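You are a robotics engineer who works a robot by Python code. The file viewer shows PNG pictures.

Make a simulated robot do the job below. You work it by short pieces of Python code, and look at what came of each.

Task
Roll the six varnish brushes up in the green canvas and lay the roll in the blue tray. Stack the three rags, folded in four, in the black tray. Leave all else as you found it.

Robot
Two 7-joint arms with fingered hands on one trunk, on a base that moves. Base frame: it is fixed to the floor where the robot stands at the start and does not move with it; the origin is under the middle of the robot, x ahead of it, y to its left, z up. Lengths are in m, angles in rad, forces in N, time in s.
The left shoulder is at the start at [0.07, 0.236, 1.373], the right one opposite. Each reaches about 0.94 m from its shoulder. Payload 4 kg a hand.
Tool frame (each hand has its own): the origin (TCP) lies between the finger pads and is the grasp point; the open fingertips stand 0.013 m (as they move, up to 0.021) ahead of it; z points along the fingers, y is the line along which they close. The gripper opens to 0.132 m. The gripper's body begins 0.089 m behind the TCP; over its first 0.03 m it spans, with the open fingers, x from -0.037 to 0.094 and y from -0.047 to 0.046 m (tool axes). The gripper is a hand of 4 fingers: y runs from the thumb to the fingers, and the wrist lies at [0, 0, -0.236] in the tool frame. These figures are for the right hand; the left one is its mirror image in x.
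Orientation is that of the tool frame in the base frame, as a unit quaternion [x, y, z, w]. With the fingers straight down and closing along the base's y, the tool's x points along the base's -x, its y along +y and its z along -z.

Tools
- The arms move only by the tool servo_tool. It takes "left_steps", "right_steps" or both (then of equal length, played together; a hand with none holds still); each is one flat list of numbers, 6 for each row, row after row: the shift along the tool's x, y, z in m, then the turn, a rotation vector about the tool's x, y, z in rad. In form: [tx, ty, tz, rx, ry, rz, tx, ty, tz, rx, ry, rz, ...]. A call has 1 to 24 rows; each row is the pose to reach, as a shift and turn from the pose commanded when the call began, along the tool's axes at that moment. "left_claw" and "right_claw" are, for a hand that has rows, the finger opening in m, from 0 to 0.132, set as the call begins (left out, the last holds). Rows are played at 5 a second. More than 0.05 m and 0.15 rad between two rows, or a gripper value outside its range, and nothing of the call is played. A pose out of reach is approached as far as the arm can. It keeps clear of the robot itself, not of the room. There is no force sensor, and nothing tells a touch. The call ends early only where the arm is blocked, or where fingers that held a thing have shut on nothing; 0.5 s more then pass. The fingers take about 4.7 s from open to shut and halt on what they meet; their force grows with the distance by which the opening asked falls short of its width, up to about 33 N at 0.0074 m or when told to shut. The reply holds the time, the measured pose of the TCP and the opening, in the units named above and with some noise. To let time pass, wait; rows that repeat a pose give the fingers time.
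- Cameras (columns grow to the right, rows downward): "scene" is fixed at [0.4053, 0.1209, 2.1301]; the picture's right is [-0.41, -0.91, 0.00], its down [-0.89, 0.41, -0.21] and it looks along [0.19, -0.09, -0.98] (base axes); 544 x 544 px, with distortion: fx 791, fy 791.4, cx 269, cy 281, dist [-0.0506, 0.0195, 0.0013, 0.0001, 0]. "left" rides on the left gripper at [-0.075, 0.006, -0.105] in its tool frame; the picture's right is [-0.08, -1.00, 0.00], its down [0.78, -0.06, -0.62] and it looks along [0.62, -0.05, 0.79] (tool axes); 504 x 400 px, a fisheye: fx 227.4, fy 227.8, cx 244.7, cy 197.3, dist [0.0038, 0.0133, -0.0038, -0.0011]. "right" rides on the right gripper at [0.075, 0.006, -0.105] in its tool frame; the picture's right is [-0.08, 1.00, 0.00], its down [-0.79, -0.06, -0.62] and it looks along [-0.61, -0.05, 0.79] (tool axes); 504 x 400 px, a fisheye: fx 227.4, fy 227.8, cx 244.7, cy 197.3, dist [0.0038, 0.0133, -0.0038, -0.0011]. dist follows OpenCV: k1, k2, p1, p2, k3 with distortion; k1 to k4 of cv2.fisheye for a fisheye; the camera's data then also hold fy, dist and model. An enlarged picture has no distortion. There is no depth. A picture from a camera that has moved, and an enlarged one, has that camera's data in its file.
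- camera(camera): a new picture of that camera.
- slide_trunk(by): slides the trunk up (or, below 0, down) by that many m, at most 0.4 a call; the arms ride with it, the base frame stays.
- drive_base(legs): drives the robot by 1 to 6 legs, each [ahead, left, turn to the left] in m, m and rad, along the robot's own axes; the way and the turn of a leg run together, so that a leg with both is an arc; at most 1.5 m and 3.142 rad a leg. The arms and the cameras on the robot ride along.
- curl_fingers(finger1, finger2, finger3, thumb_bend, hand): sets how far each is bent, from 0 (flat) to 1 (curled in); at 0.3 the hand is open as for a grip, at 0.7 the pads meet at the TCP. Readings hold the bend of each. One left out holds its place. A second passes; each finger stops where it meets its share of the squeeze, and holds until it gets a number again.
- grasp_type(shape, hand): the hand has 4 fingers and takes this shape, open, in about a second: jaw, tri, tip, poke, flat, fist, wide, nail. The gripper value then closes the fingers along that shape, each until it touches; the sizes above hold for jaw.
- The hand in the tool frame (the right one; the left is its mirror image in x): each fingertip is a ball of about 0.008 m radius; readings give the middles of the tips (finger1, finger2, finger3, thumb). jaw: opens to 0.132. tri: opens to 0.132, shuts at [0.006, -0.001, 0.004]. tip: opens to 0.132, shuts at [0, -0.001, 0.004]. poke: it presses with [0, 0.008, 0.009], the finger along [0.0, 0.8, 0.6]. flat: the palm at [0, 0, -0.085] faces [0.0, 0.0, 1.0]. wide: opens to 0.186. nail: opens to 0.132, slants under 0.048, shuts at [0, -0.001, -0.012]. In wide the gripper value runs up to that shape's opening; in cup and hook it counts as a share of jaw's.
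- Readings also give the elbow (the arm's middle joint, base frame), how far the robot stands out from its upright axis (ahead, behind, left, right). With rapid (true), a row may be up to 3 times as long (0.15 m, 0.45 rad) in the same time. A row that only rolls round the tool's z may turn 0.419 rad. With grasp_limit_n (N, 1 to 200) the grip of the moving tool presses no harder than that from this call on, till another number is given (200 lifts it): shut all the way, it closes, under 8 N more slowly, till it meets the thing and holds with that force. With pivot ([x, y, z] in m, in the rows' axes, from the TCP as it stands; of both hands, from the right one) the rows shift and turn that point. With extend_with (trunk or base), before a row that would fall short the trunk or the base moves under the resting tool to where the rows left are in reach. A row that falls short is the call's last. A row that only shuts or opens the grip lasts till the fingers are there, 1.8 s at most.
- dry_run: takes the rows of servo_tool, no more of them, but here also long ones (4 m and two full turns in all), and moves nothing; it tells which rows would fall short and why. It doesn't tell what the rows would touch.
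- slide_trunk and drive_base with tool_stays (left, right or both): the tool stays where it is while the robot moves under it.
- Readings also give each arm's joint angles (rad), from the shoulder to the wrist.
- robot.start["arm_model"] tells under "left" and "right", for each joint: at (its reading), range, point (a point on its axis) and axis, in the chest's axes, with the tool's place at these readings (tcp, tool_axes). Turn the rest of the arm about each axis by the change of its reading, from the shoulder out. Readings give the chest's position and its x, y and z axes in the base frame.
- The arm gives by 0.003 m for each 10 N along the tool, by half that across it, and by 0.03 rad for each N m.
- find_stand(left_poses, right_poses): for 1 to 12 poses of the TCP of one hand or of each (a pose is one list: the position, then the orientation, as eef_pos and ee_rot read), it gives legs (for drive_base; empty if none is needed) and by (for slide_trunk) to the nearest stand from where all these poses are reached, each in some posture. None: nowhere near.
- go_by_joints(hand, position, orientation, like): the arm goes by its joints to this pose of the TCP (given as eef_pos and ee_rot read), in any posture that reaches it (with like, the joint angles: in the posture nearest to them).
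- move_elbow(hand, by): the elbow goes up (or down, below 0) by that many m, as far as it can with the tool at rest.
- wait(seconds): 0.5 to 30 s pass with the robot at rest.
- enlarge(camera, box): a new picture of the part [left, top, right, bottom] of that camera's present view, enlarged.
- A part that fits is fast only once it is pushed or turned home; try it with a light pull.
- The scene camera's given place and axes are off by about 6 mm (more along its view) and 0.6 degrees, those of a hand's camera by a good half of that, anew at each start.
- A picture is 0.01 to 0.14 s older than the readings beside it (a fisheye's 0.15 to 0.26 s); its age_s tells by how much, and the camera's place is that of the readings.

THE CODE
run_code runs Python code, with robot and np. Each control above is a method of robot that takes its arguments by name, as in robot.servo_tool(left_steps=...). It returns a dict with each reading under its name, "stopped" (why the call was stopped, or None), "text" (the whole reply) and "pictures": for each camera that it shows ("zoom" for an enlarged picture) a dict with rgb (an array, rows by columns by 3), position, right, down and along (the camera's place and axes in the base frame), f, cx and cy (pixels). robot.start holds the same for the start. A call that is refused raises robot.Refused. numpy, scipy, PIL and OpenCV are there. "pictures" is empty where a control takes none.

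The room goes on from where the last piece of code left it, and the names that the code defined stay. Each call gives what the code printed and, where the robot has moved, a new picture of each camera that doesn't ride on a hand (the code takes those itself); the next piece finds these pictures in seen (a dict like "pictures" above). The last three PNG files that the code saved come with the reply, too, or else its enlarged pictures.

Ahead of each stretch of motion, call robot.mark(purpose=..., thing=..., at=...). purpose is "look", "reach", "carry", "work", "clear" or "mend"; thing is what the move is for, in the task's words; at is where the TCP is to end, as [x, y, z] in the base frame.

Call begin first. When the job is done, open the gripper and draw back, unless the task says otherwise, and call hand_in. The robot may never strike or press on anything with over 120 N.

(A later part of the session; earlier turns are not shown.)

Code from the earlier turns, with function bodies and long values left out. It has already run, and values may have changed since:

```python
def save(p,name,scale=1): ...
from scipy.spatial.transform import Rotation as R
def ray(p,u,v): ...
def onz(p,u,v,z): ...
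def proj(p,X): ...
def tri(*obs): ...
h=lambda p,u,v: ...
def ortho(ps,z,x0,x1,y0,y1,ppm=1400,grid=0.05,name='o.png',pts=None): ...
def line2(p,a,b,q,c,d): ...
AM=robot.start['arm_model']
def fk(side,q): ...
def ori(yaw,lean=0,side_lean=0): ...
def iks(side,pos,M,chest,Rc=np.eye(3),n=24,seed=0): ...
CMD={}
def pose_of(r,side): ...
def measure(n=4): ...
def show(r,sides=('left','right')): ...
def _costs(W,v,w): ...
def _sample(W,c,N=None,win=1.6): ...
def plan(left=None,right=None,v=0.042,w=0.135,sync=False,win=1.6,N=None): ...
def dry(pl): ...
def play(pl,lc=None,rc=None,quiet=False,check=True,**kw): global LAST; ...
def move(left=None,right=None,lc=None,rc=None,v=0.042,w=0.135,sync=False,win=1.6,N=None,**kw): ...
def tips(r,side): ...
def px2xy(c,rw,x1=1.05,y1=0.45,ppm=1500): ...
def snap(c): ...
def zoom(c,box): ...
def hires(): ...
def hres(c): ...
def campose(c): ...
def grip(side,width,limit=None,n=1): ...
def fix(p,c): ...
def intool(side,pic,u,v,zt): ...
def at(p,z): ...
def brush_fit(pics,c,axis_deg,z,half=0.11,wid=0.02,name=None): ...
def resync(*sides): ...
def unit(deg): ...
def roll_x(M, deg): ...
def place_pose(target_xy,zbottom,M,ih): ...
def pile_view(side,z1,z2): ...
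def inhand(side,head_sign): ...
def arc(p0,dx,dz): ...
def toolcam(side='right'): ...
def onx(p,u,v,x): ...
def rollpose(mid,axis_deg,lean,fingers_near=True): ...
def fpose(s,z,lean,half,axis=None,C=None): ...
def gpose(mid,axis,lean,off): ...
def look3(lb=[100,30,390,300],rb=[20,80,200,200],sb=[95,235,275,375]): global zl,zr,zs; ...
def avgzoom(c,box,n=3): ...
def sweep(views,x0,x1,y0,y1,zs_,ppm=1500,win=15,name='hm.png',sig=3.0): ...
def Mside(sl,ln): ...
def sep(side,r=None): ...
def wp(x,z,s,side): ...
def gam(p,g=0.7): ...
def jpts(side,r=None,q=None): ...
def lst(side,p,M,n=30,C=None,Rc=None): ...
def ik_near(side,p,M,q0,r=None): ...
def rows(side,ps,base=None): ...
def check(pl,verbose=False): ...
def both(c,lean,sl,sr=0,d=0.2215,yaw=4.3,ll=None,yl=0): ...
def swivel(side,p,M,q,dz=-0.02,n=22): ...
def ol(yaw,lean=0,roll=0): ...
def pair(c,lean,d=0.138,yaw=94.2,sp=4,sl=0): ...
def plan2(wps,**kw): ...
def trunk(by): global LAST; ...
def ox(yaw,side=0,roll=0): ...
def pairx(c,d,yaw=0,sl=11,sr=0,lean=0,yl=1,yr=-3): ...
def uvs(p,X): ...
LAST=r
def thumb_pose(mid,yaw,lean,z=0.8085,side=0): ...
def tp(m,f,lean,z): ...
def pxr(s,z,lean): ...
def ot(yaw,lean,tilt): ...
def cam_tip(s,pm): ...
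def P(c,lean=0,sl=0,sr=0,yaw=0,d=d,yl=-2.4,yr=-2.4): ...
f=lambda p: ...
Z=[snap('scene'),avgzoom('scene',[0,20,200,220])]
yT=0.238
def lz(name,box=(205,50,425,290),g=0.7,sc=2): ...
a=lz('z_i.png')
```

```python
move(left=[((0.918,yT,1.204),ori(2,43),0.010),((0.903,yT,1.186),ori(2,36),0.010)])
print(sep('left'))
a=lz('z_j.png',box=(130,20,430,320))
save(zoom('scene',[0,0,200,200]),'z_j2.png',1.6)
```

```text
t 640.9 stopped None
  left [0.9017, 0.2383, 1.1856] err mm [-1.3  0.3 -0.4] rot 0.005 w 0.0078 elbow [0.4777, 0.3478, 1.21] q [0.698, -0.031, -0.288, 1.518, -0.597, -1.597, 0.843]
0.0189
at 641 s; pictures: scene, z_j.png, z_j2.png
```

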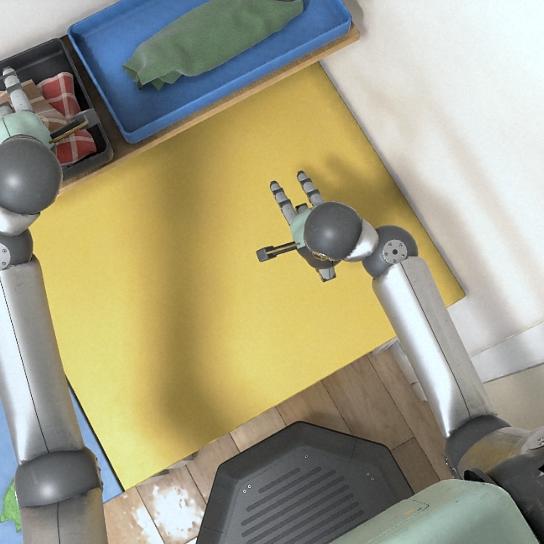

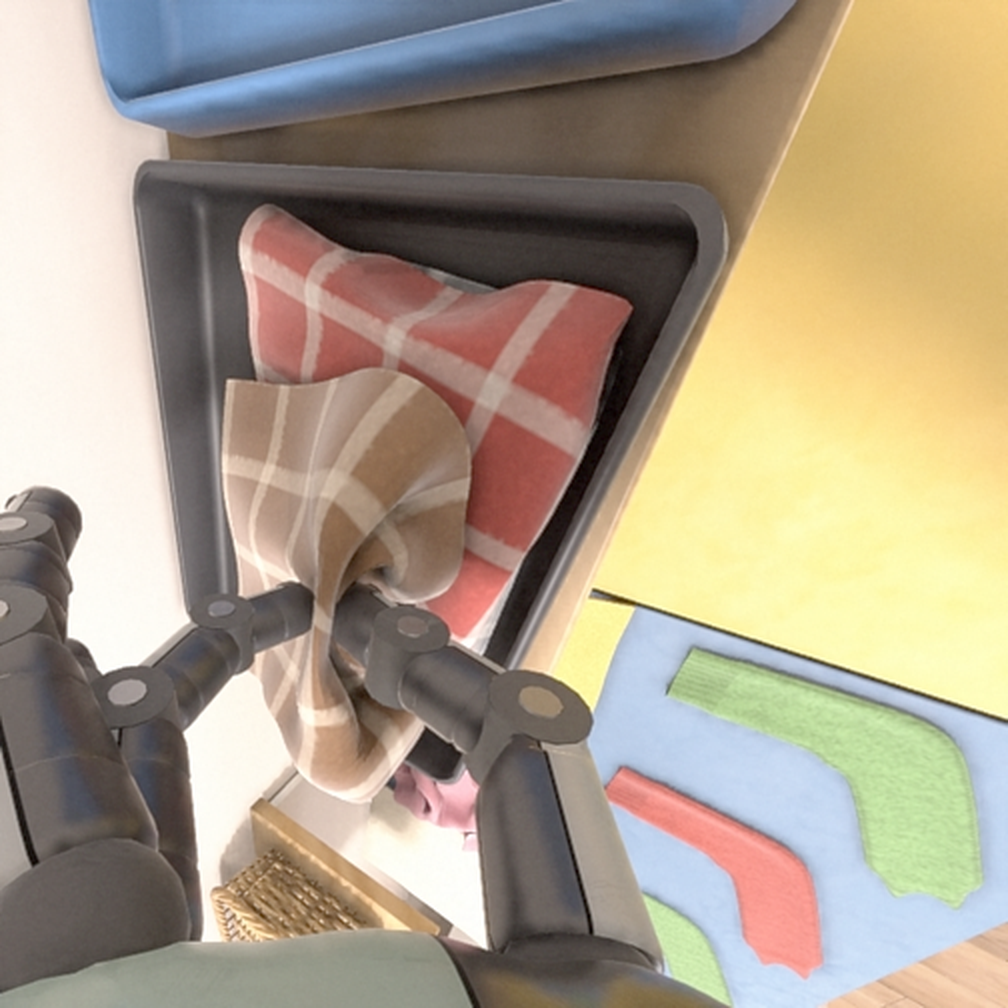

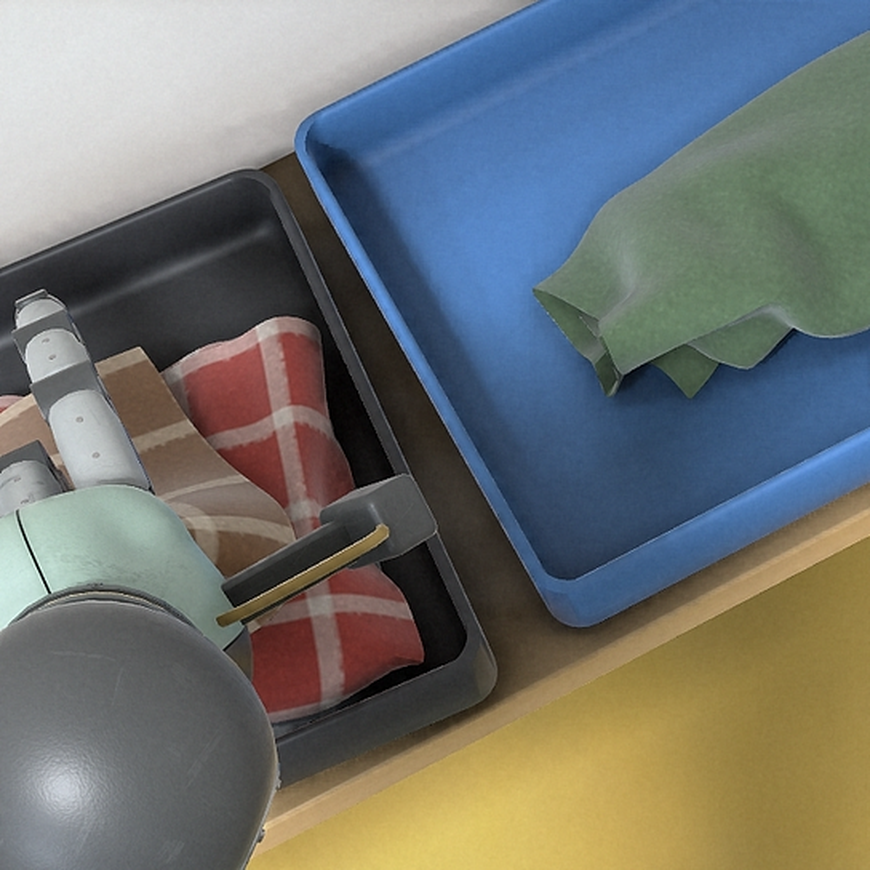

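```python
a1=avgzoom('left',[150,110,330,290],4); a2=dict(a1); a2['rgb']=(255*(a1['rgb']/255.)**0.75).astype(np.uint8); save(a2,'z_k.png',2)
Zs=avgzoom('scene',[0,40,140,180],3); save(Zs,'z_k2.png',2)
for u,v in [(227,380),(226,462),(240,555),(260,690),(290,382),(385,368),(468,470),(420,603),(360,798)]:
    o,d=ray(a,u/2-.25,v/2-.25)
    print((u,v),[onz(a,u/2-.25,v/2-.25,z).round(3).tolist() for z in (1.12,1.14,1.16,1.18)])
```

```text
(227, 380) [[1.014, 0.207, 1.12], [0.993, 0.2, 1.14], [0.972, 0.194, 1.16], [0.951, 0.188, 1.18]]
(226, 462) [[1.018, 0.243, 1.12], [0.996, 0.232, 1.14], [0.975, 0.221, 1.16], [0.953, 0.21, 1.18]]
(240, 555) [[1.011, 0.291, 1.12], [0.99, 0.274, 1.14], [0.969, 0.257, 1.16], [0.949, 0.24, 1.18]]
(260, 690) [[0.997, 0.389, 1.12], [0.978, 0.359, 1.14], [0.959, 0.33, 1.16], [0.94, 0.3, 1.18]]
(290, 382) [[0.979, 0.2, 1.12], [0.963, 0.195, 1.14], [0.946, 0.19, 1.16], [0.929, 0.184, 1.18]]
(385, 368) [[0.938, 0.188, 1.12], [0.927, 0.184, 1.14], [0.915, 0.18, 1.16], [0.904, 0.176, 1.18]]
(468, 470) [[0.9, 0.211, 1.12], [0.894, 0.205, 1.14], [0.887, 0.198, 1.16], [0.881, 0.191, 1.18]]
(420, 603) [[0.904, 0.269, 1.12], [0.897, 0.255, 1.14], [0.89, 0.241, 1.16], [0.883, 0.226, 1.18]]
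(360, 798) [[0.909, 0.43, 1.12], [0.902, 0.395, 1.14], [0.894, 0.36, 1.16], [0.886, 0.325, 1.18]]
at 641 s; pictures: z_k.png, z_k2.png
```

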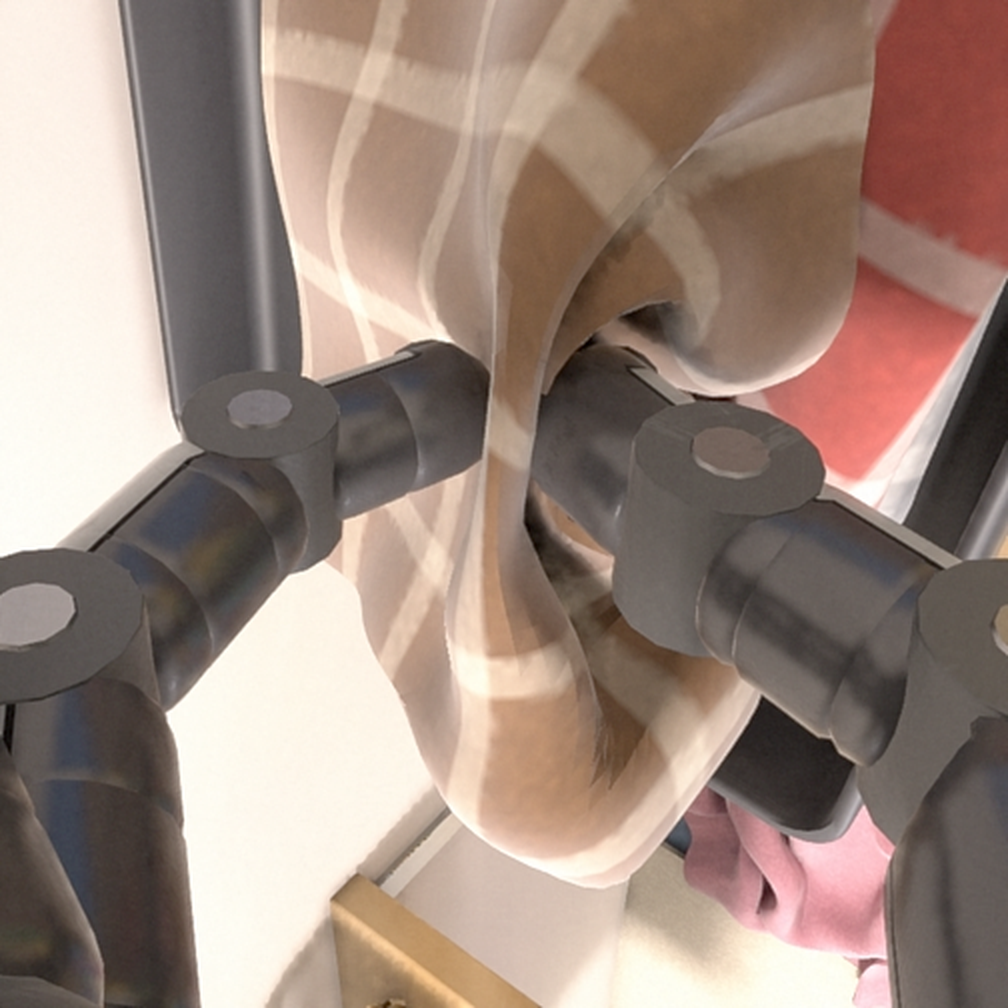

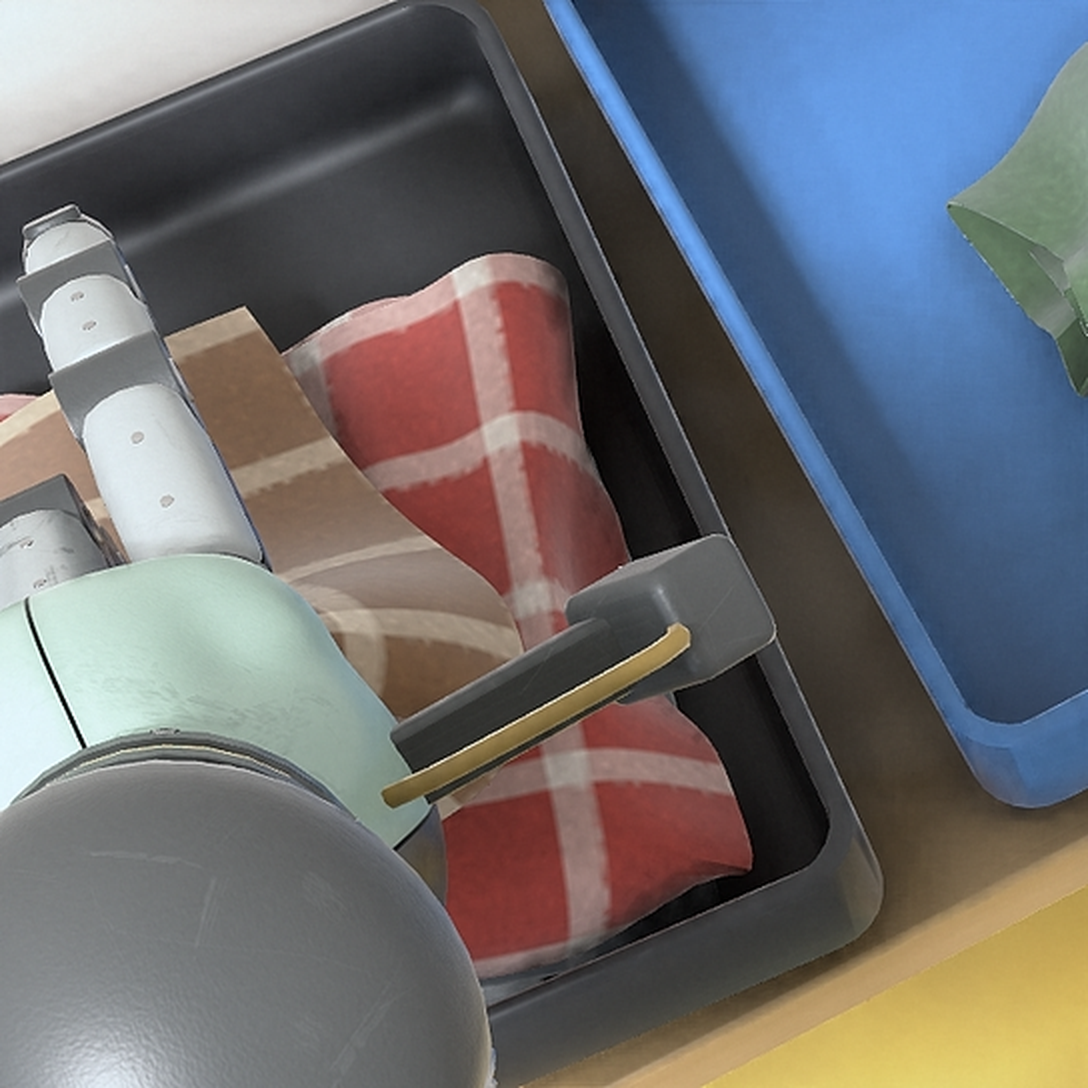

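```python
move(left=[((0.891,0.245,1.170),ori(2,28),0.008)])
print(sep('left'),tips(LAST,'left').round(3))
a=lz('z_l.png',box=(130,20,430,320))
```

```text
t 642.3 stopped None
  left [0.8899, 0.2444, 1.1693] err mm [-1.1 -0.6 -0.7] rot 0.003 w 0.0078 elbow [0.48, 0.322, 1.2139] q [0.703, -0.117, -0.162, 1.456, -0.616, -1.707, 0.759]
0.0189 [[0.962 0.224 1.202]
 [0.905 0.245 1.172]
 [0.965 0.27  1.21 ]
 [0.888 0.244 1.165]]
at 642 s; pictures: scene, z_l.png
```

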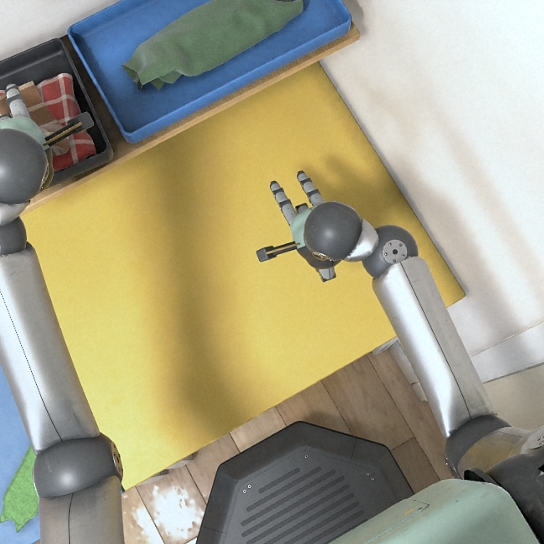

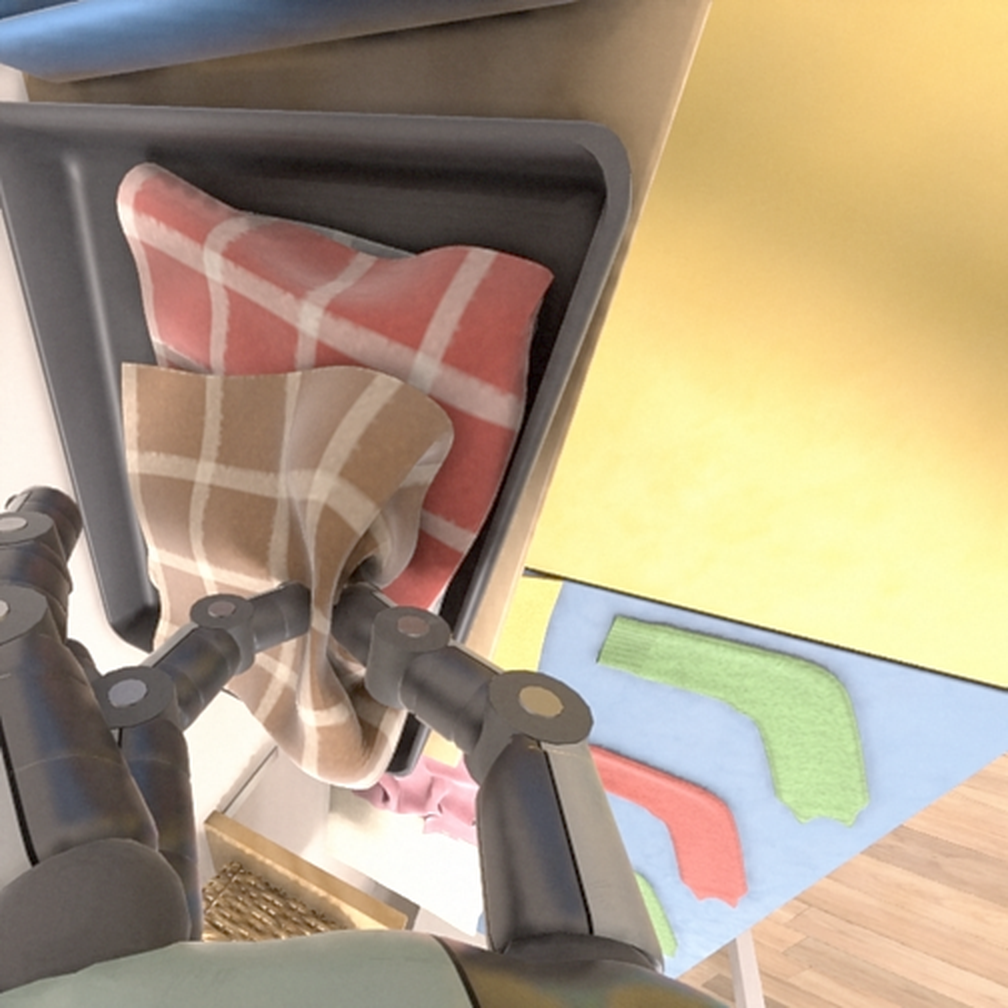

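```python
p,M=CMD['left']
robot.mark(purpose='clear',thing='brown rag',at=[0.865,0.25,1.245])
move(left=[(p,None,0.01,2),(p+[-0.012,0,0.022],None,0.010),((0.865,0.25,1.245),ori(2,36),0.02)],lc=0.03)
a=lz('z_m.png',box=(130,20,430,320))
Zs=avgzoom('scene',[0,40,160,200],3); save(Zs,'z_m2.png',2)
Lp=snap('left')
ortho([Lp,a],1.145,0.82,1.08,0.10,0.42,ppm=3000,name='o_m.png');
```

```text
t 645.2 stopped None
  left [0.864, 0.2493, 1.245] err mm [-1.  -0.7  0. ] rot 0.002 w 0.0294 elbow [0.4721, 0.3071, 1.2081] q [0.668, -0.162, -0.115, 1.705, -0.695, -1.819, 0.761]
at 645 s; pictures: scene, z_m.png, z_m2.png, o_m.png
```

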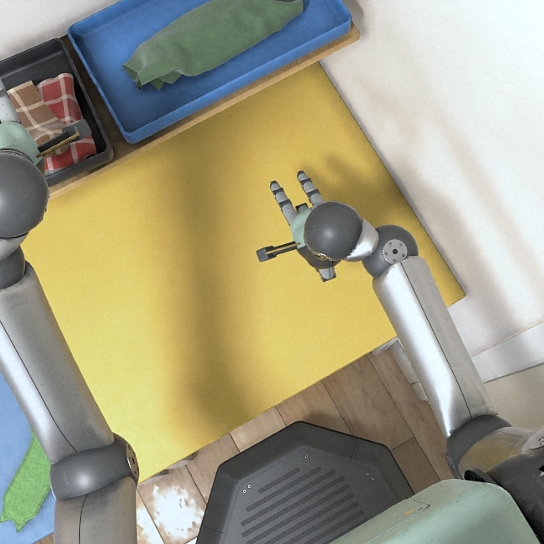

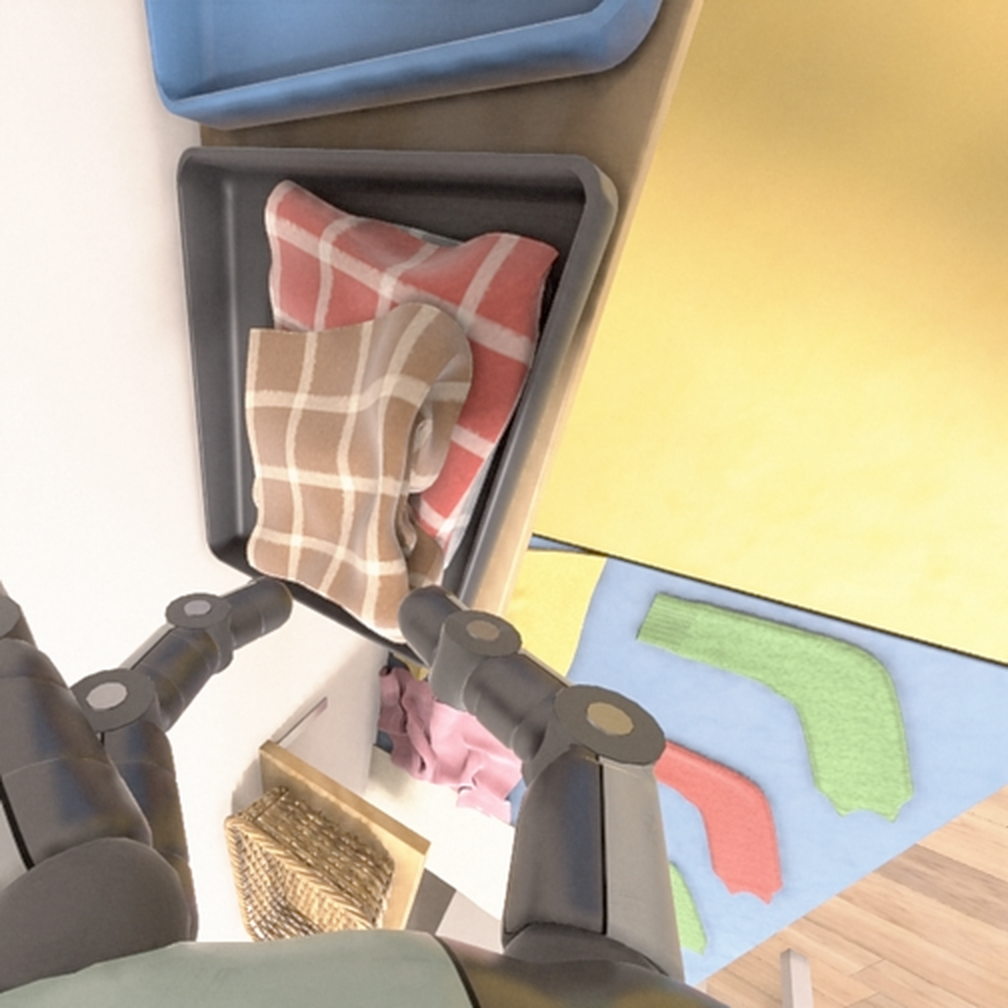

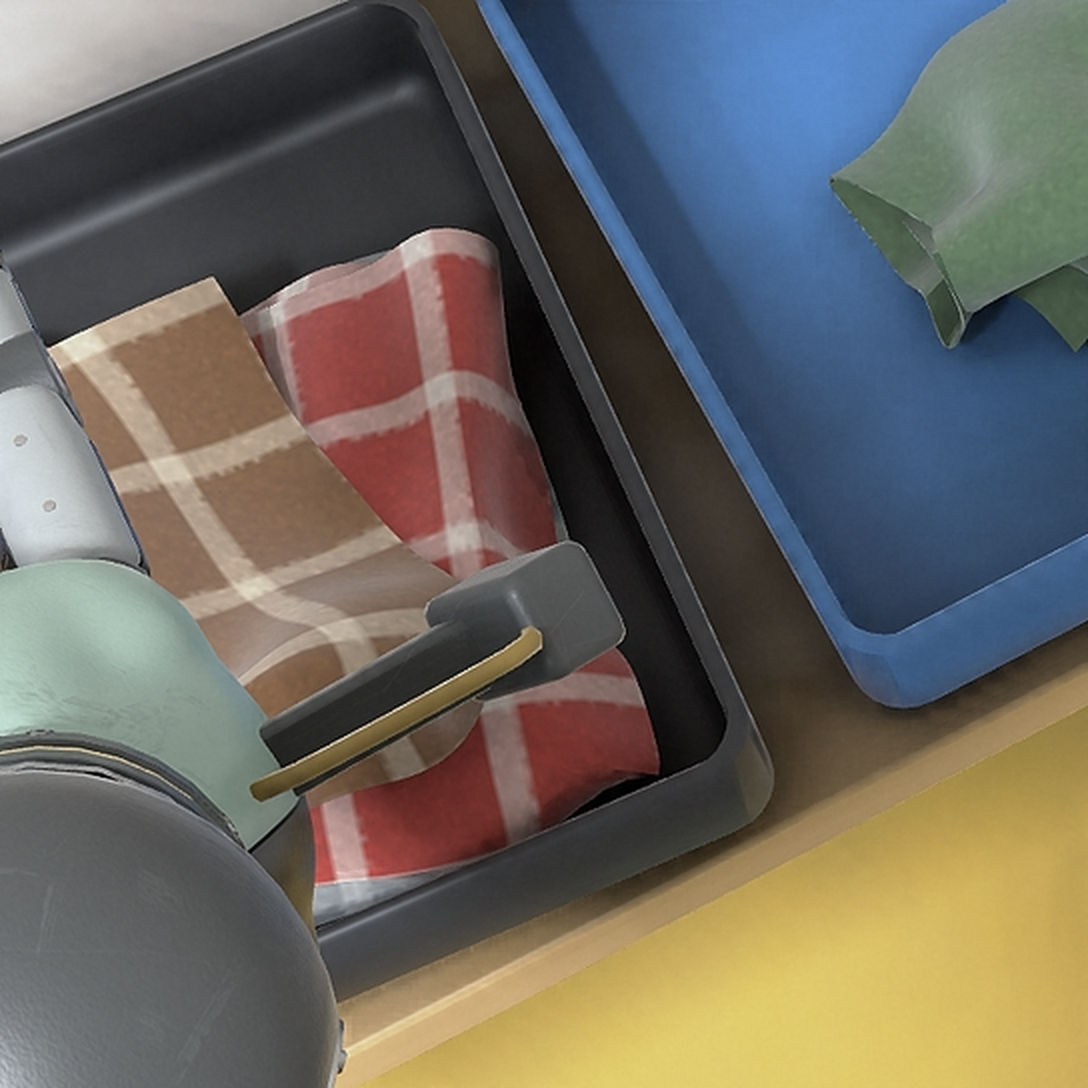

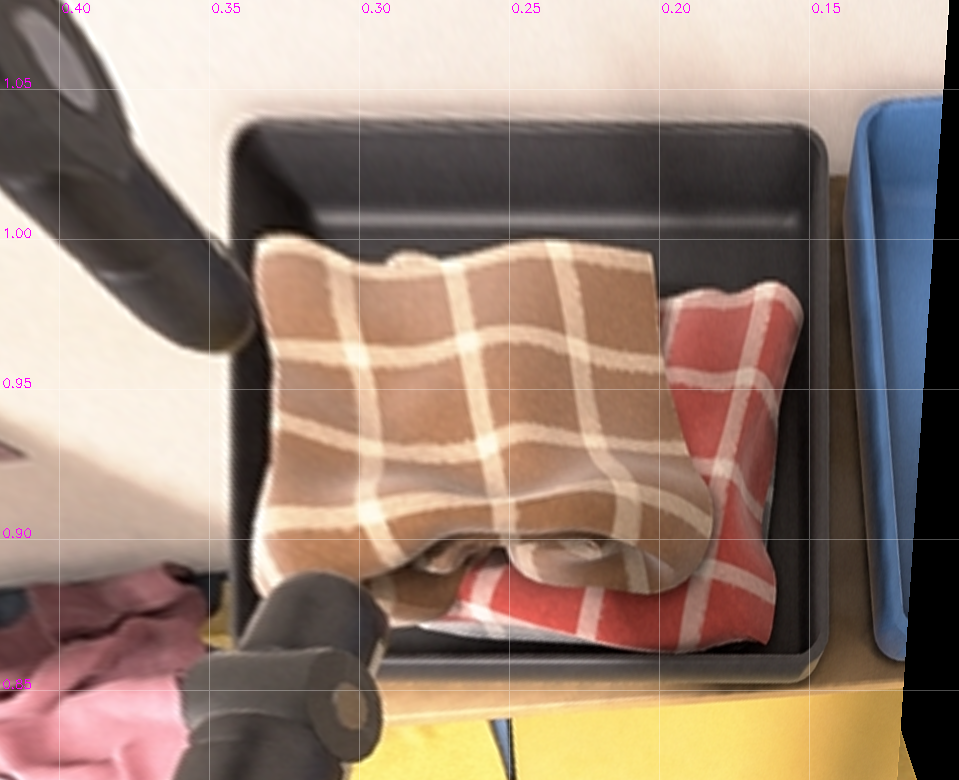

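```python
a=lz('z_n.png',box=(215,95,315,215),g=0.85)
b=lz('z_n2.png',box=(175,100,275,200),g=0.85)
```

```text
at 645 s; pictures: z_n.png, z_n2.png
```

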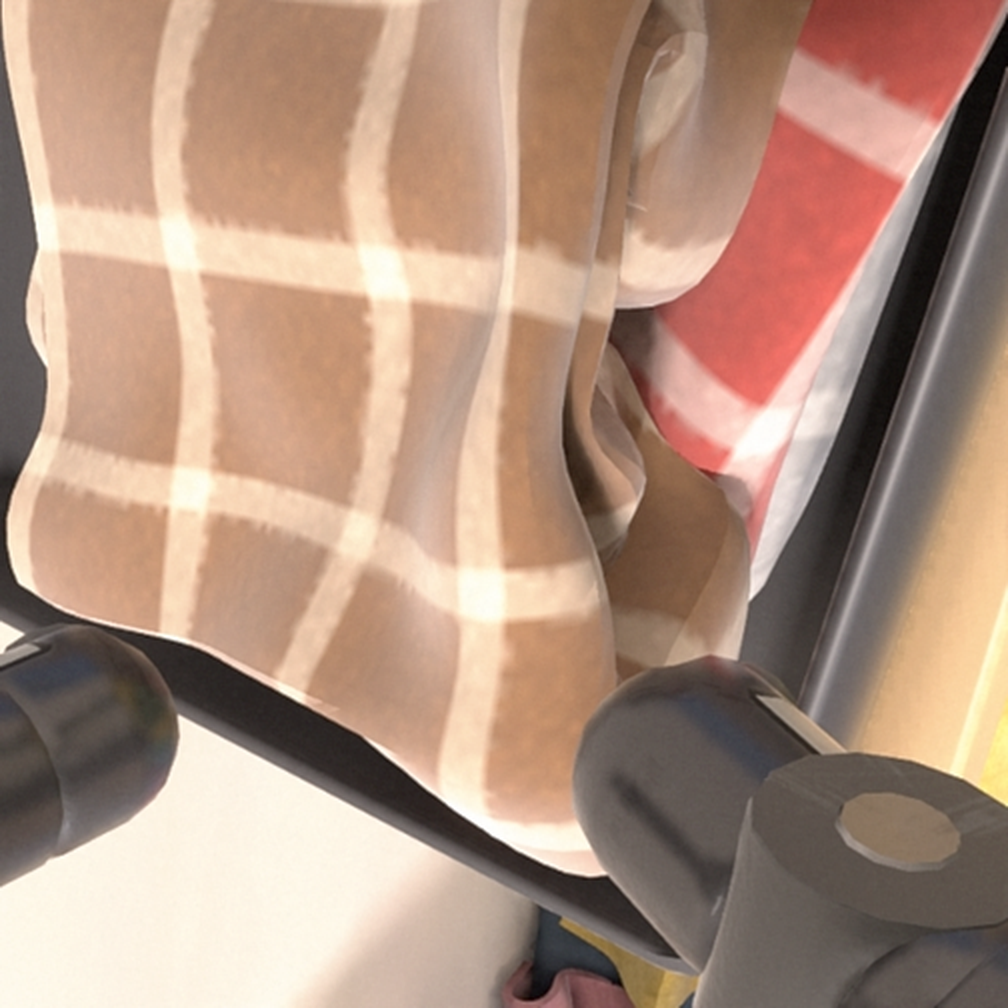

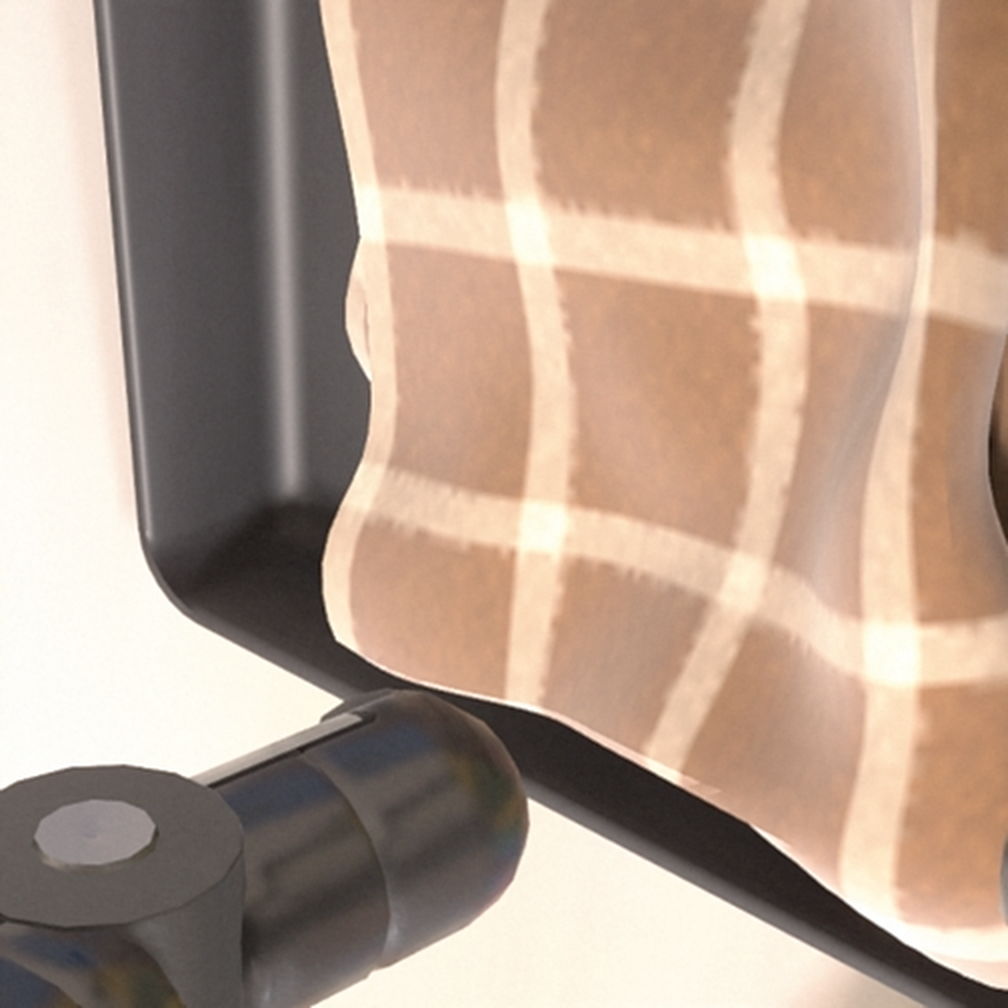

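```python
print(LAST['chest position'], {k:v for k,v in LAST.items() if 'chest' in k or 'out' in k})
for s in ('left','right'): print(s, jpts(s,q=np.array(LAST[s+'_joint angles']))[0].round(3))
def oq(yaw,lean,side):
    M=ox(yaw,side,0); return R.from_rotvec(-np.radians(lean)*unit(yaw+90)).as_matrix()@M
print(oq(0,28,0).round(3),ori(0,28).round(3),oq(0,28,35).round(3),sep='\n')
```

```text
[0.1836, 0.1087, 1.457] {"left joints allow a turn about the tool's z of": [1.222, -3.491], 'stands out': [0.78, 0.29, 0.3, 0.32], 'chest position': [0.1836, 0.1087, 1.457], 'chest axes': [[0.9973, 0.074, -0.0031], [-0.074, 0.9973, 0.0005], [0.0032, -0.0003, 1.0]]}
left [[0.237 0.275 1.457]
 [0.232 0.348 1.457]
 [0.297 0.336 1.377]
 [0.472 0.306 1.208]
 [0.687 0.291 1.39 ]
 [0.722 0.239 1.437]
 [0.754 0.241 1.393]]
right [[ 0.261 -0.049  1.457]
 [ 0.267 -0.122  1.457]
 [ 0.265 -0.125  1.353]
 [ 0.293 -0.131  1.109]
 [ 0.574 -0.13   1.133]
 [ 0.629 -0.075  1.142]
 [ 0.641 -0.075  1.088]]
[[ 0.     0.883  0.469]
 [ 1.     0.    -0.   ]
 [-0.     0.469 -0.883]]
[[-0.009  0.884  0.468]
 [ 0.999 -0.009  0.034]
 [ 0.034  0.468 -0.883]]
[[ 0.269  0.883  0.385]
 [ 0.819  0.    -0.574]
 [-0.506  0.469 -0.723]]
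at 645 s; pictures: none, as the robot has not moved
```

```python
def two(c,d,lean,sl=33,sr=-33,yaw=0):
    c=np.array(c,float); e=unit(yaw+90)
    return (c+e*d/2,oq(yaw,lean,sl)),(c-e*d/2,oq(yaw,lean,sr))
def trial(ln0,lnT,sl,sr,d=0.085,verbose=True):
    A=two((0.88,0.255,1.235),d+0.03,ln0+8,sl,sr)
    pl0=plan(left=[(*A[0],0.04)],right=[((0.70,0.0,1.05),oq(0,25,-15),0.04),((0.74,0.12,1.22),oq(0,35,sr),0.04),(*A[1],0.04)])
    sv=dict(CMD); CMD['left']=A[0]; CMD['right']=A[1]
    pl1=plan2([(two((0.897,0.255,1.165),d,ln0,sl,sr),0.03),(two((0.93,0.25,1.24),d,(ln0+lnT)/2,sl,sr),0.03),(two((0.975,0.238,1.29),d,lnT,sl,sr),0.03)])
    CMD.update(sv)
    pl={k:pl0[k]+pl1[k] for k in pl0}
    print(check(pl,verbose)); print(dry(pl))
trial(20,50,33,-33)
```

```text
left [0.865 0.251 1.245] [ 0.67 -0.16 -0.1   1.69 -0.69 -1.81  0.75] [0.47 0.31 1.21] 0.0
left [0.867 0.257 1.244] [ 0.67 -0.21 -0.    1.69 -0.7  -1.8   0.67] [0.47 0.29 1.21] 0.0
left [0.869 0.267 1.242] [ 0.68 -0.31  0.18  1.67 -0.71 -1.8   0.51] [0.47 0.27 1.22] 0.0
left [0.872 0.278 1.24 ] [ 0.74 -0.39  0.38  1.64 -0.7  -1.83  0.34] [0.48 0.24 1.24] 0.0
left [0.875 0.29  1.239] [ 0.76 -0.4   0.43  1.62 -0.36 -1.84 -0.03] [0.48 0.24 1.24] 0.0
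left [0.877 0.301 1.237] [ 0.82 -0.4   0.51  1.57 -0.13 -1.88 -0.29] [0.5  0.25 1.25] 0.0
left [0.879 0.309 1.235] [ 0.88 -0.4   0.62  1.5  -0.09 -1.92 -0.39] [0.51 0.25 1.27] 0.0
left [0.88  0.312 1.235] [ 0.9  -0.4   0.66  1.47 -0.09 -1.93 -0.42] [0.51 0.25 1.27] 0.0
left [0.887 0.306 1.206] [ 0.89 -0.37  0.64  1.39 -0.08 -1.89 -0.4 ] [0.51 0.26 1.27] 0.0
left [0.902 0.297 1.179] [ 0.9  -0.35  0.63  1.27 -0.07 -1.82 -0.38] [0.52 0.27 1.27] 0.0
left [0.924 0.293 1.225] [ 0.94 -0.39  0.67  1.33 -0.1  -1.76 -0.44] [0.52 0.25 1.28] 0.0
left [0.955 0.286 1.268] [ 1.04 -0.4   0.87  1.26 -0.75 -1.63 -0.02] [0.53 0.26 1.31] 0.0001
left [0.975 0.28  1.29 ] [ 1.05 -0.39  0.86  1.24 -0.77 -1.52 -0.05] [0.53 0.26 1.31] 0.0
left [0.975 0.28  1.29 ] [ 1.05 -0.39  0.86  1.24 -0.77 -1.52 -0.05] [0.53 0.26 1.31] 0.0
right [ 0.682 -0.069  0.921] [-0.02 -0.01  0.09  1.8  -0.78 -1.56  0.81] [ 0.29 -0.12  1.11] 0.0
right [ 0.691 -0.034  0.986] [-0.01 -0.25  0.26  1.97 -0.84 -1.62  0.59] [ 0.29 -0.04  1.12] 0.0
right [0.702 0.004 1.055] [-0.02 -0.4   0.2   2.13 -0.39 -1.65  0.1 ] [0.28 0.01 1.13] 0.0001
right [0.716 0.049 1.119] [ 0.04 -0.4   0.02  2.18  0.04 -1.72 -0.18] [0.3  0.02 1.14] 0.0001
right [0.731 0.094 1.183] [ 0.15 -0.4  -0.1   2.18  0.31 -1.78 -0.32] [0.33 0.02 1.15] 0.0
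right [0.769 0.136 1.223] [ 0.33 -0.4  -0.15  2.04  0.51 -1.79 -0.39] [0.39 0.03 1.17] 0.0
right [0.839 0.175 1.231] [ 0.6  -0.4  -0.16  1.67  0.9  -1.75 -0.64] [0.46 0.03 1.21] 0.0001
right [0.88  0.198 1.235] [ 0.87 -0.4  -0.15  1.31  1.47 -1.77 -1.11] [0.52 0.04 1.28] 0.0113
right [0.887 0.204 1.206] [ 0.88 -0.4  -0.13  1.23  1.47 -1.78 -1.11] [0.52 0.04 1.28] 0.025
right [0.902 0.211 1.179] [ 0.9  -0.4  -0.09  1.16  1.47 -1.77 -1.13] [0.52 0.04 1.28] 0.0466
right [0.924 0.208 1.225] [ 0.92 -0.4  -0.11  1.25  1.47 -1.74 -1.17] [0.53 0.04 1.29] 0.0547
right [0.955 0.201 1.268] [ 0.96 -0.4  -0.1   1.32  1.47 -1.69 -1.26] [0.53 0.04 1.3 ] 0.0763
right [0.975 0.195 1.29 ] [ 0.8  -0.4   0.19  1.33 -0.42 -1.25  0.23] [0.51 0.03 1.26] 0.0001
right [0.975 0.195 1.29 ] [ 0.81 -0.4   0.19  1.33 -0.43 -1.25  0.24] [0.51 0.03 1.26] 0.0
{'left': (np.float64(0.0001), np.float64(0.0), np.float64(0.24)), 'right': (np.float64(0.0763), np.float64(0.0), np.float64(-0.12))}
left hand would fall short: row 22, 23, 24 (row 22: the arm would meet the robot's body; short by 0.025 m and 0.087 rad; another posture of the arm reaches the last pose; with extend_with the robot looks for a place from which the rows are in reach)
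right hand would fall short: row 13, 14, 15, 16, 17, 18, 19, 20, 21, 22, 23, 24 (row 13: the arm would meet the robot's body; short by 0.061 m and 0.052 rad; another posture of the arm reaches the last pose; with extend_with the robot looks for a place from which the rows are in reach)
left fingertips at the last pose, as now bent (base frame): [[1.022, 0.267, 1.38], [0.993, 0.278, 1.304], [1.042, 0.307, 1.367], [0.961, 0.279, 1.268]]
right fingertips at the last pose, as now bent (base frame): [[1.024, 0.207, 1.383], [0.997, 0.197, 1.308], [1.044, 0.168, 1.367], [0.958, 0.196, 1.265]]
at 645 s; pictures: scene
```

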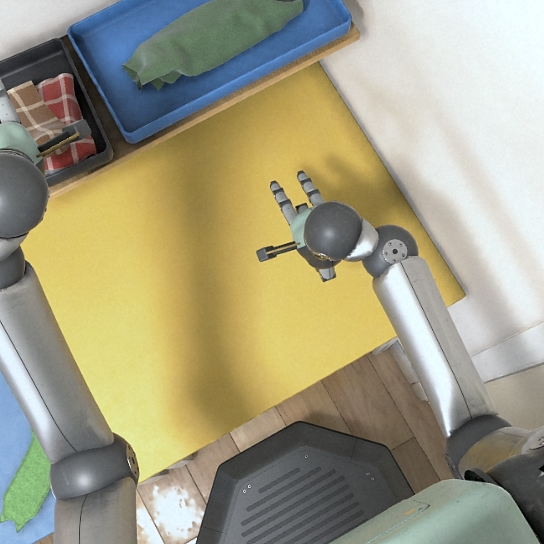

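```python
def test(c,d,ln,sl,sr):
    A=two(c,d,ln,sl,sr); B=two(c,0.26,ln,sl,sr)
    L=[CMD['left'],CMD['left'],CMD['left'],B[0]]+[two(c,dd,ln,sl,sr)[0] for dd in d]
    Rr=[(np.array((0.70,-0.02,1.05)),oq(0,25,-15)),(np.array((0.74,0.03,1.22)),oq(0,35,sr)),(np.array((0.8,0.06,1.24)),oq(0,ln,sr)),B[1]]+[two(c,dd,ln,sl,sr)[1] for dd in d]
    t=robot.dry_run(left_steps=rows('left',L),right_steps=rows('right',Rr))['text']
    return '\n'.join(x[:260] for x in t.split('\n') if 'fingertips' not in x)
ds=[0.2,0.16,0.14,0.12,0.11,0.10,0.09,0.08,0.07]
print({i+5:x for i,x in enumerate(ds)})
for ln,sl,sr in [(25,33,-33),(25,42,-42),(30,50,-35),(25,25,-50),(35,33,-33)]:
    print(ln,sl,sr,test((0.897,0.255,1.165),ds,ln,sl,sr))
```

```text
{5: 0.2, 6: 0.16, 7: 0.14, 8: 0.12, 9: 0.11, 10: 0.1, 11: 0.09, 12: 0.08, 13: 0.07}
Traceback (most recent call last):
  File "code267", line 10, in <module>
    print(ln,sl,sr,test((0.897,0.255,1.165),ds,ln,sl,sr))
                   ~~~~^^^^^^^^^^^^^^^^^^^^^^^^^^^^^^^^^
  File "code267", line 2, in test
    A=two(c,d,ln,sl,sr); B=two(c,0.26,ln,sl,sr)
  File "code266", line 3, in two
    return (c+e*d/2,oq(yaw,lean,sl)),(c-e*d/2,oq(yaw,lean,sr))
              ~^~
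ValueError: operands could not be broadcast together with shapes (3,) (9,)
at 645 s; pictures: none, as the robot has not moved
```

```python
def test(c,d,ln,sl,sr):
    B=two(c,0.26,ln,sl,sr)
    L=[CMD['left'],CMD['left'],CMD['left'],B[0]]+[two(c,dd,ln,sl,sr)[0] for dd in d]
    Rr=[(np.array((0.70,-0.02,1.05)),oq(0,25,-15)),(np.array((0.74,0.0,1.22)),oq(0,35,sr)),(np.array((0.8,0.02,1.24)),oq(0,ln,sr)),B[1]]+[two(c,dd,ln,sl,sr)[1] for dd in d]
    t=robot.dry_run(left_steps=rows('left',L),right_steps=rows('right',Rr))['text']
    return '\n'.join(x[:260] for x in t.split('\n') if 'fingertips' not in x)
for ln,sl,sr in [(25,33,-33),(25,42,-42),(30,50,-35),(25,25,-50),(35,33,-33)]:
    print(ln,sl,sr,test((0.897,0.255,1.165),ds,ln,sl,sr))
```

```text
25 33 -33 right hand would fall short: row 2, 3, 4, 5, 6, 7, 8, 9, 10, 11, 12, 13 (row 2: the arm would meet the robot's body; short by 0.032 m and 0.07 rad; another posture of the arm reaches the last pose; with extend_with the robot looks for a place from which the ro
25 42 -42 right hand would fall short: row 2, 3, 4, 5, 6, 7, 8, 9, 10, 11, 12, 13 (row 2: the arm would meet the robot's body; short by 0.07 m and 0.192 rad; another posture of the arm reaches the last pose; with extend_with the robot looks for a place from which the ro
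30 50 -35 right hand would fall short: row 2, 3, 4, 5, 6, 7, 8, 9, 10, 11, 12, 13 (row 2: the arm would meet the robot's body; short by 0.041 m and 0.087 rad; another posture of the arm reaches the last pose; with extend_with the robot looks for a place from which the r
25 25 -50 right hand would fall short: row 2, 3, 4, 5, 6, 7, 8, 9, 10, 11, 12, 13 (row 2: the arm would meet the robot's body; short by 0.094 m and 0.349 rad; another posture of the arm reaches the last pose; with extend_with the robot looks for a place from which the r
35 33 -33 left hand would fall short: row 11 (row 11: the arm would meet the robot's body; short by 0.004 m and 0.0 rad; another posture of the arm reaches the last pose; with extend_with the robot looks for a place from which the rows are in reach)
right hand would fall short: row 2, 3, 4, 5, 6, 7, 8, 9, 10, 11, 12, 13 (row 2: the arm would meet the robot's body; short by 0.032 m and 0.07 rad; another posture of the arm reaches the last pose; with extend_with the robot looks for a place from which the ro
at 645 s; pictures: scene
```

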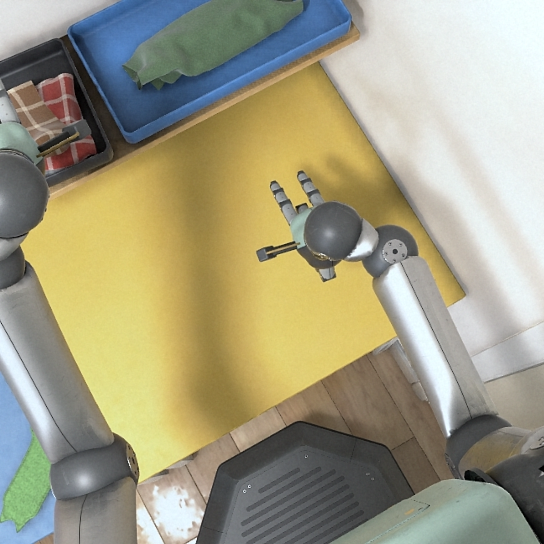

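```python
rng=np.random.default_rng(0)
def postures(s,p,M,n=60):
    lo,hi=np.array(AM[s]['range']).T; out=[]
    for i in range(n):
        q0=lo+(hi-lo)*(0.15+0.7*rng.random(7))
        q,e=ik_near(s,p,M,q0)
        if e<0.002:
            P,_=jpts(s,q=q); out.append((float(np.min(np.minimum(q-lo,hi-q))),q,P[3]))
    out.sort(key=lambda t:-t[0]); return out
for c,ln in [((0.897,0.255,1.165),25),((0.975,0.238,1.29),50)]:
    A=two(c,0.09,ln,33,-33)
    for s,(p,M) in zip(('left','right'),A):
        print(s,c)
        for m,q,e in postures(s,p,M,40)[:8]: print('  ',round(m,2),q.round(2),e.round(2))
```

```text
left (0.897, 0.255, 1.165)
   0.72 [ 1.56  0.65 -1.74  1.23 -0.75  0.35  2.09] [0.51 0.56 1.45]
   0.7 [ 1.55  0.65 -1.71  1.23 -0.77  0.34  2.07] [0.51 0.56 1.45]
   0.59 [ 1.47  0.65 -1.55  1.2  -0.87  0.28  1.99] [0.51 0.55 1.43]
   0.31 [ 1.25  0.59 -1.08  1.11 -1.15  0.05  1.76] [0.51 0.54 1.38]
   0.28 [ 1.23  0.57 -1.02  1.1  -1.18  0.02  1.73] [0.51 0.54 1.37]
   0.21 [ 1.17  0.54 -0.88  1.07 -1.25 -0.07  1.67] [0.51 0.53 1.36]
   0.17 [ 0.94 -0.23  0.31  1.09  1.2  -1.84 -1.42] [0.53 0.3  1.28]
   0.15 [ 1.13  0.5  -0.75  1.05 -1.31 -0.16  1.62] [0.51 0.52 1.34]
right (0.897, 0.255, 1.165)
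   0.61 [ 1.48  0.33 -1.6   1.25 -0.79 -0.04  2.39] [ 0.61 -0.18  1.43]
   0.6 [ 1.49  0.33 -1.61  1.25 -0.78 -0.04  2.4 ] [ 0.61 -0.18  1.43]
   0.6 [ 1.41  0.33 -1.45  1.23 -0.87 -0.11  2.3 ] [ 0.61 -0.18  1.41]
   0.59 [ 1.5   0.33 -1.63  1.25 -0.77 -0.03  2.41] [ 0.61 -0.18  1.43]
   0.59 [ 1.4   0.33 -1.44  1.23 -0.88 -0.12  2.29] [ 0.61 -0.18  1.4 ]
   0.55 [ 1.36  0.32 -1.36  1.21 -0.92 -0.16  2.25] [ 0.6  -0.18  1.39]
   0.48 [ 1.28  0.3  -1.22  1.19 -0.99 -0.23  2.16] [ 0.6  -0.17  1.37]
   0.47 [ 1.27  0.3  -1.19  1.19 -1.   -0.25  2.15] [ 0.6  -0.17  1.37]
left (0.975, 0.238, 1.29)
   0.83 [ 1.66  0.67 -1.73  1.29 -0.48  0.18  2.  ] [0.51 0.56 1.48]
   0.79 [ 1.49  0.66 -1.41  1.26 -0.68  0.1   1.82] [0.51 0.56 1.44]
   0.74 [ 1.45  0.65 -1.32  1.25 -0.72  0.07  1.78] [0.51 0.56 1.43]
   0.5 [ 1.24  0.56 -0.87  1.19 -0.96 -0.12  1.54] [0.52 0.53 1.38]
   0.43 [ 1.17  0.5  -0.71  1.16 -1.04 -0.21  1.45] [0.52 0.52 1.36]
   0.38 [ 1.14  0.47 -0.61  1.15 -1.08 -0.26  1.4 ] [0.52 0.51 1.35]
   0.38 [ 1.14  0.47 -0.61  1.15 -1.08 -0.26  1.4 ] [0.52 0.51 1.35]
   0.34 [ 1.11  0.43 -0.51  1.13 -1.13 -0.33  1.34] [0.52 0.5  1.34]
right (0.975, 0.238, 1.29)
   0.81 [ 1.54  0.41 -1.5   1.31 -0.63 -0.26  2.11] [ 0.61 -0.21  1.45]
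   0.78 [ 1.46  0.4  -1.37  1.3  -0.68 -0.3   2.03] [ 0.6  -0.2   1.43]
   0.74 [ 1.4   0.39 -1.27  1.29 -0.72 -0.34  1.96] [ 0.6  -0.2   1.41]
   0.68 [ 1.31  0.36 -1.1   1.28 -0.78 -0.41  1.85] [ 0.6  -0.19  1.39]
   0.65 [ 1.26  0.34 -1.01  1.27 -0.82 -0.46  1.79] [ 0.6  -0.19  1.37]
   0.64 [ 1.24  0.32 -0.96  1.27 -0.83 -0.48  1.76] [ 0.6  -0.18  1.36]
   0.61 [ 1.19  0.3  -0.87  1.26 -0.86 -0.53  1.69] [ 0.59 -0.18  1.35]
   0.55 [ 1.08  0.2  -0.63  1.25 -0.91 -0.66  1.51] [ 0.59 -0.15  1.32]
at 645 s; pictures: none, as the robot has not moved
```

```python
def test(c,d,ln,sl,sr,top=None):
    B=two(c,0.22,ln,sl,sr); up=np.array([-0.02,0,0.07])
    L=[CMD['left'],CMD['left'],CMD['left'],(B[0][0]+up,B[0][1])]+[two(c,dd,ln,sl,sr)[0] for dd in d]
    Rr=[(np.array((0.70,-0.05,1.05)),oq(0,25,0)),(np.array((0.75,0.0,1.22)),oq(0,42,0)),(np.array((0.82,0.03,1.25)),oq(0,40,0)),(B[1][0]+up,B[1][1])]+[two(c,dd,ln,sl,sr)[1] for dd in d]
    if top:
        T=two(top[0],d[-1],top[1],sl,sr); L.append(T[0]); Rr.append(T[1])
    t=robot.dry_run(left_steps=rows('left',L),right_steps=rows('right',Rr))['text']
    return '\n'.join(x[:200] for x in t.split('\n') if 'fingertips' not in x)
ds=[0.16,0.14,0.12,0.11,0.10,0.09,0.08]
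print({i+5:x for i,x in enumerate(ds)})
for ln,sl,sr in [(25,55,0),(25,50,-10),(25,45,-20),(25,33,-33),(35,55,0),(35,50,-10),(35,45,-20),(35,33,-33)]:
    print(ln,sl,sr,test((0.897,0.255,1.165),ds,ln,sl,sr))
```

```text
{5: 0.16, 6: 0.14, 7: 0.12, 8: 0.11, 9: 0.1, 10: 0.09, 11: 0.08}
25 55 0 left hand would fall short: row 4 (row 4: the arm would meet the robot's body; short by 0.029 m and 0.244 rad; another posture of the arm reaches the last pose; with extend_with the robot looks for a 
25 50 -10 left hand would fall short: row 4 (row 4: joint 6 at its end (1 is at the shoulder); short by 0.022 m and 0.175 rad; another posture of the arm reaches the last pose; with extend_with the robot looks 
25 45 -20 left hand would fall short: row 4, 9 (row 4: the arm would meet the robot's body; short by 0.015 m and 0.105 rad; another posture of the arm reaches the last pose; with extend_with the robot looks for
right hand would fall short: row 5, 6, 7, 8, 9, 10, 11 (row 5: the arm would meet the robot's body; short by 0.039 m and 0.0 rad; the last pose is in reach with the trunk moved by -0.05 m; with extend
25 33 -33 left hand would fall short: row 11 (row 11: the arm would meet the robot's body; short by 0.005 m and 0.0 rad; another posture of the arm reaches the last pose; with extend_with the robot looks for a 
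right hand would fall short: row 4, 5, 6, 7, 8, 9, 10, 11 (row 4: the arm would meet the robot's body; short by 0.009 m and 0.035 rad; another posture of the arm reaches the last pose; with extend_wit
35 55 0 left hand would fall short: row 4 (row 4: the arm would meet the robot's body; short by 0.021 m and 0.175 rad; another posture of the arm reaches the last pose; with extend_with the robot looks for a 
35 50 -10 left hand would fall short: row 4, 7 (row 4: the arm would meet the robot's body; short by 0.01 m and 0.087 rad; another posture of the arm reaches the last pose; with extend_with the robot looks for 
35 45 -20 left hand would fall short: row 5 (row 5: the arm would meet the robot's body; short by 0.029 m and 0.0 rad; another posture of the arm reaches the last pose; with extend_with the robot looks for a pl
right hand would fall short: row 5, 6, 7, 8, 9, 10, 11 (row 5: the arm would meet the robot's body; short by 0.069 m and 0.0 rad; the last pose is in reach with the trunk moved by -0.1 m; with extend_
35 33 -33 left hand would fall short: row 9 (row 9: the arm would meet the robot's body; short by 0.004 m and 0.0 rad; another posture of the arm reaches the last pose; with extend_with the robot looks for a pl
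right hand would fall short: row 4, 5, 6, 7, 8, 9, 10, 11 (row 4: the arm would meet the robot's body; short by 0.034 m and 0.157 rad; another posture of the arm reaches the last pose; with extend_wit
at 645 s; pictures: scene
```

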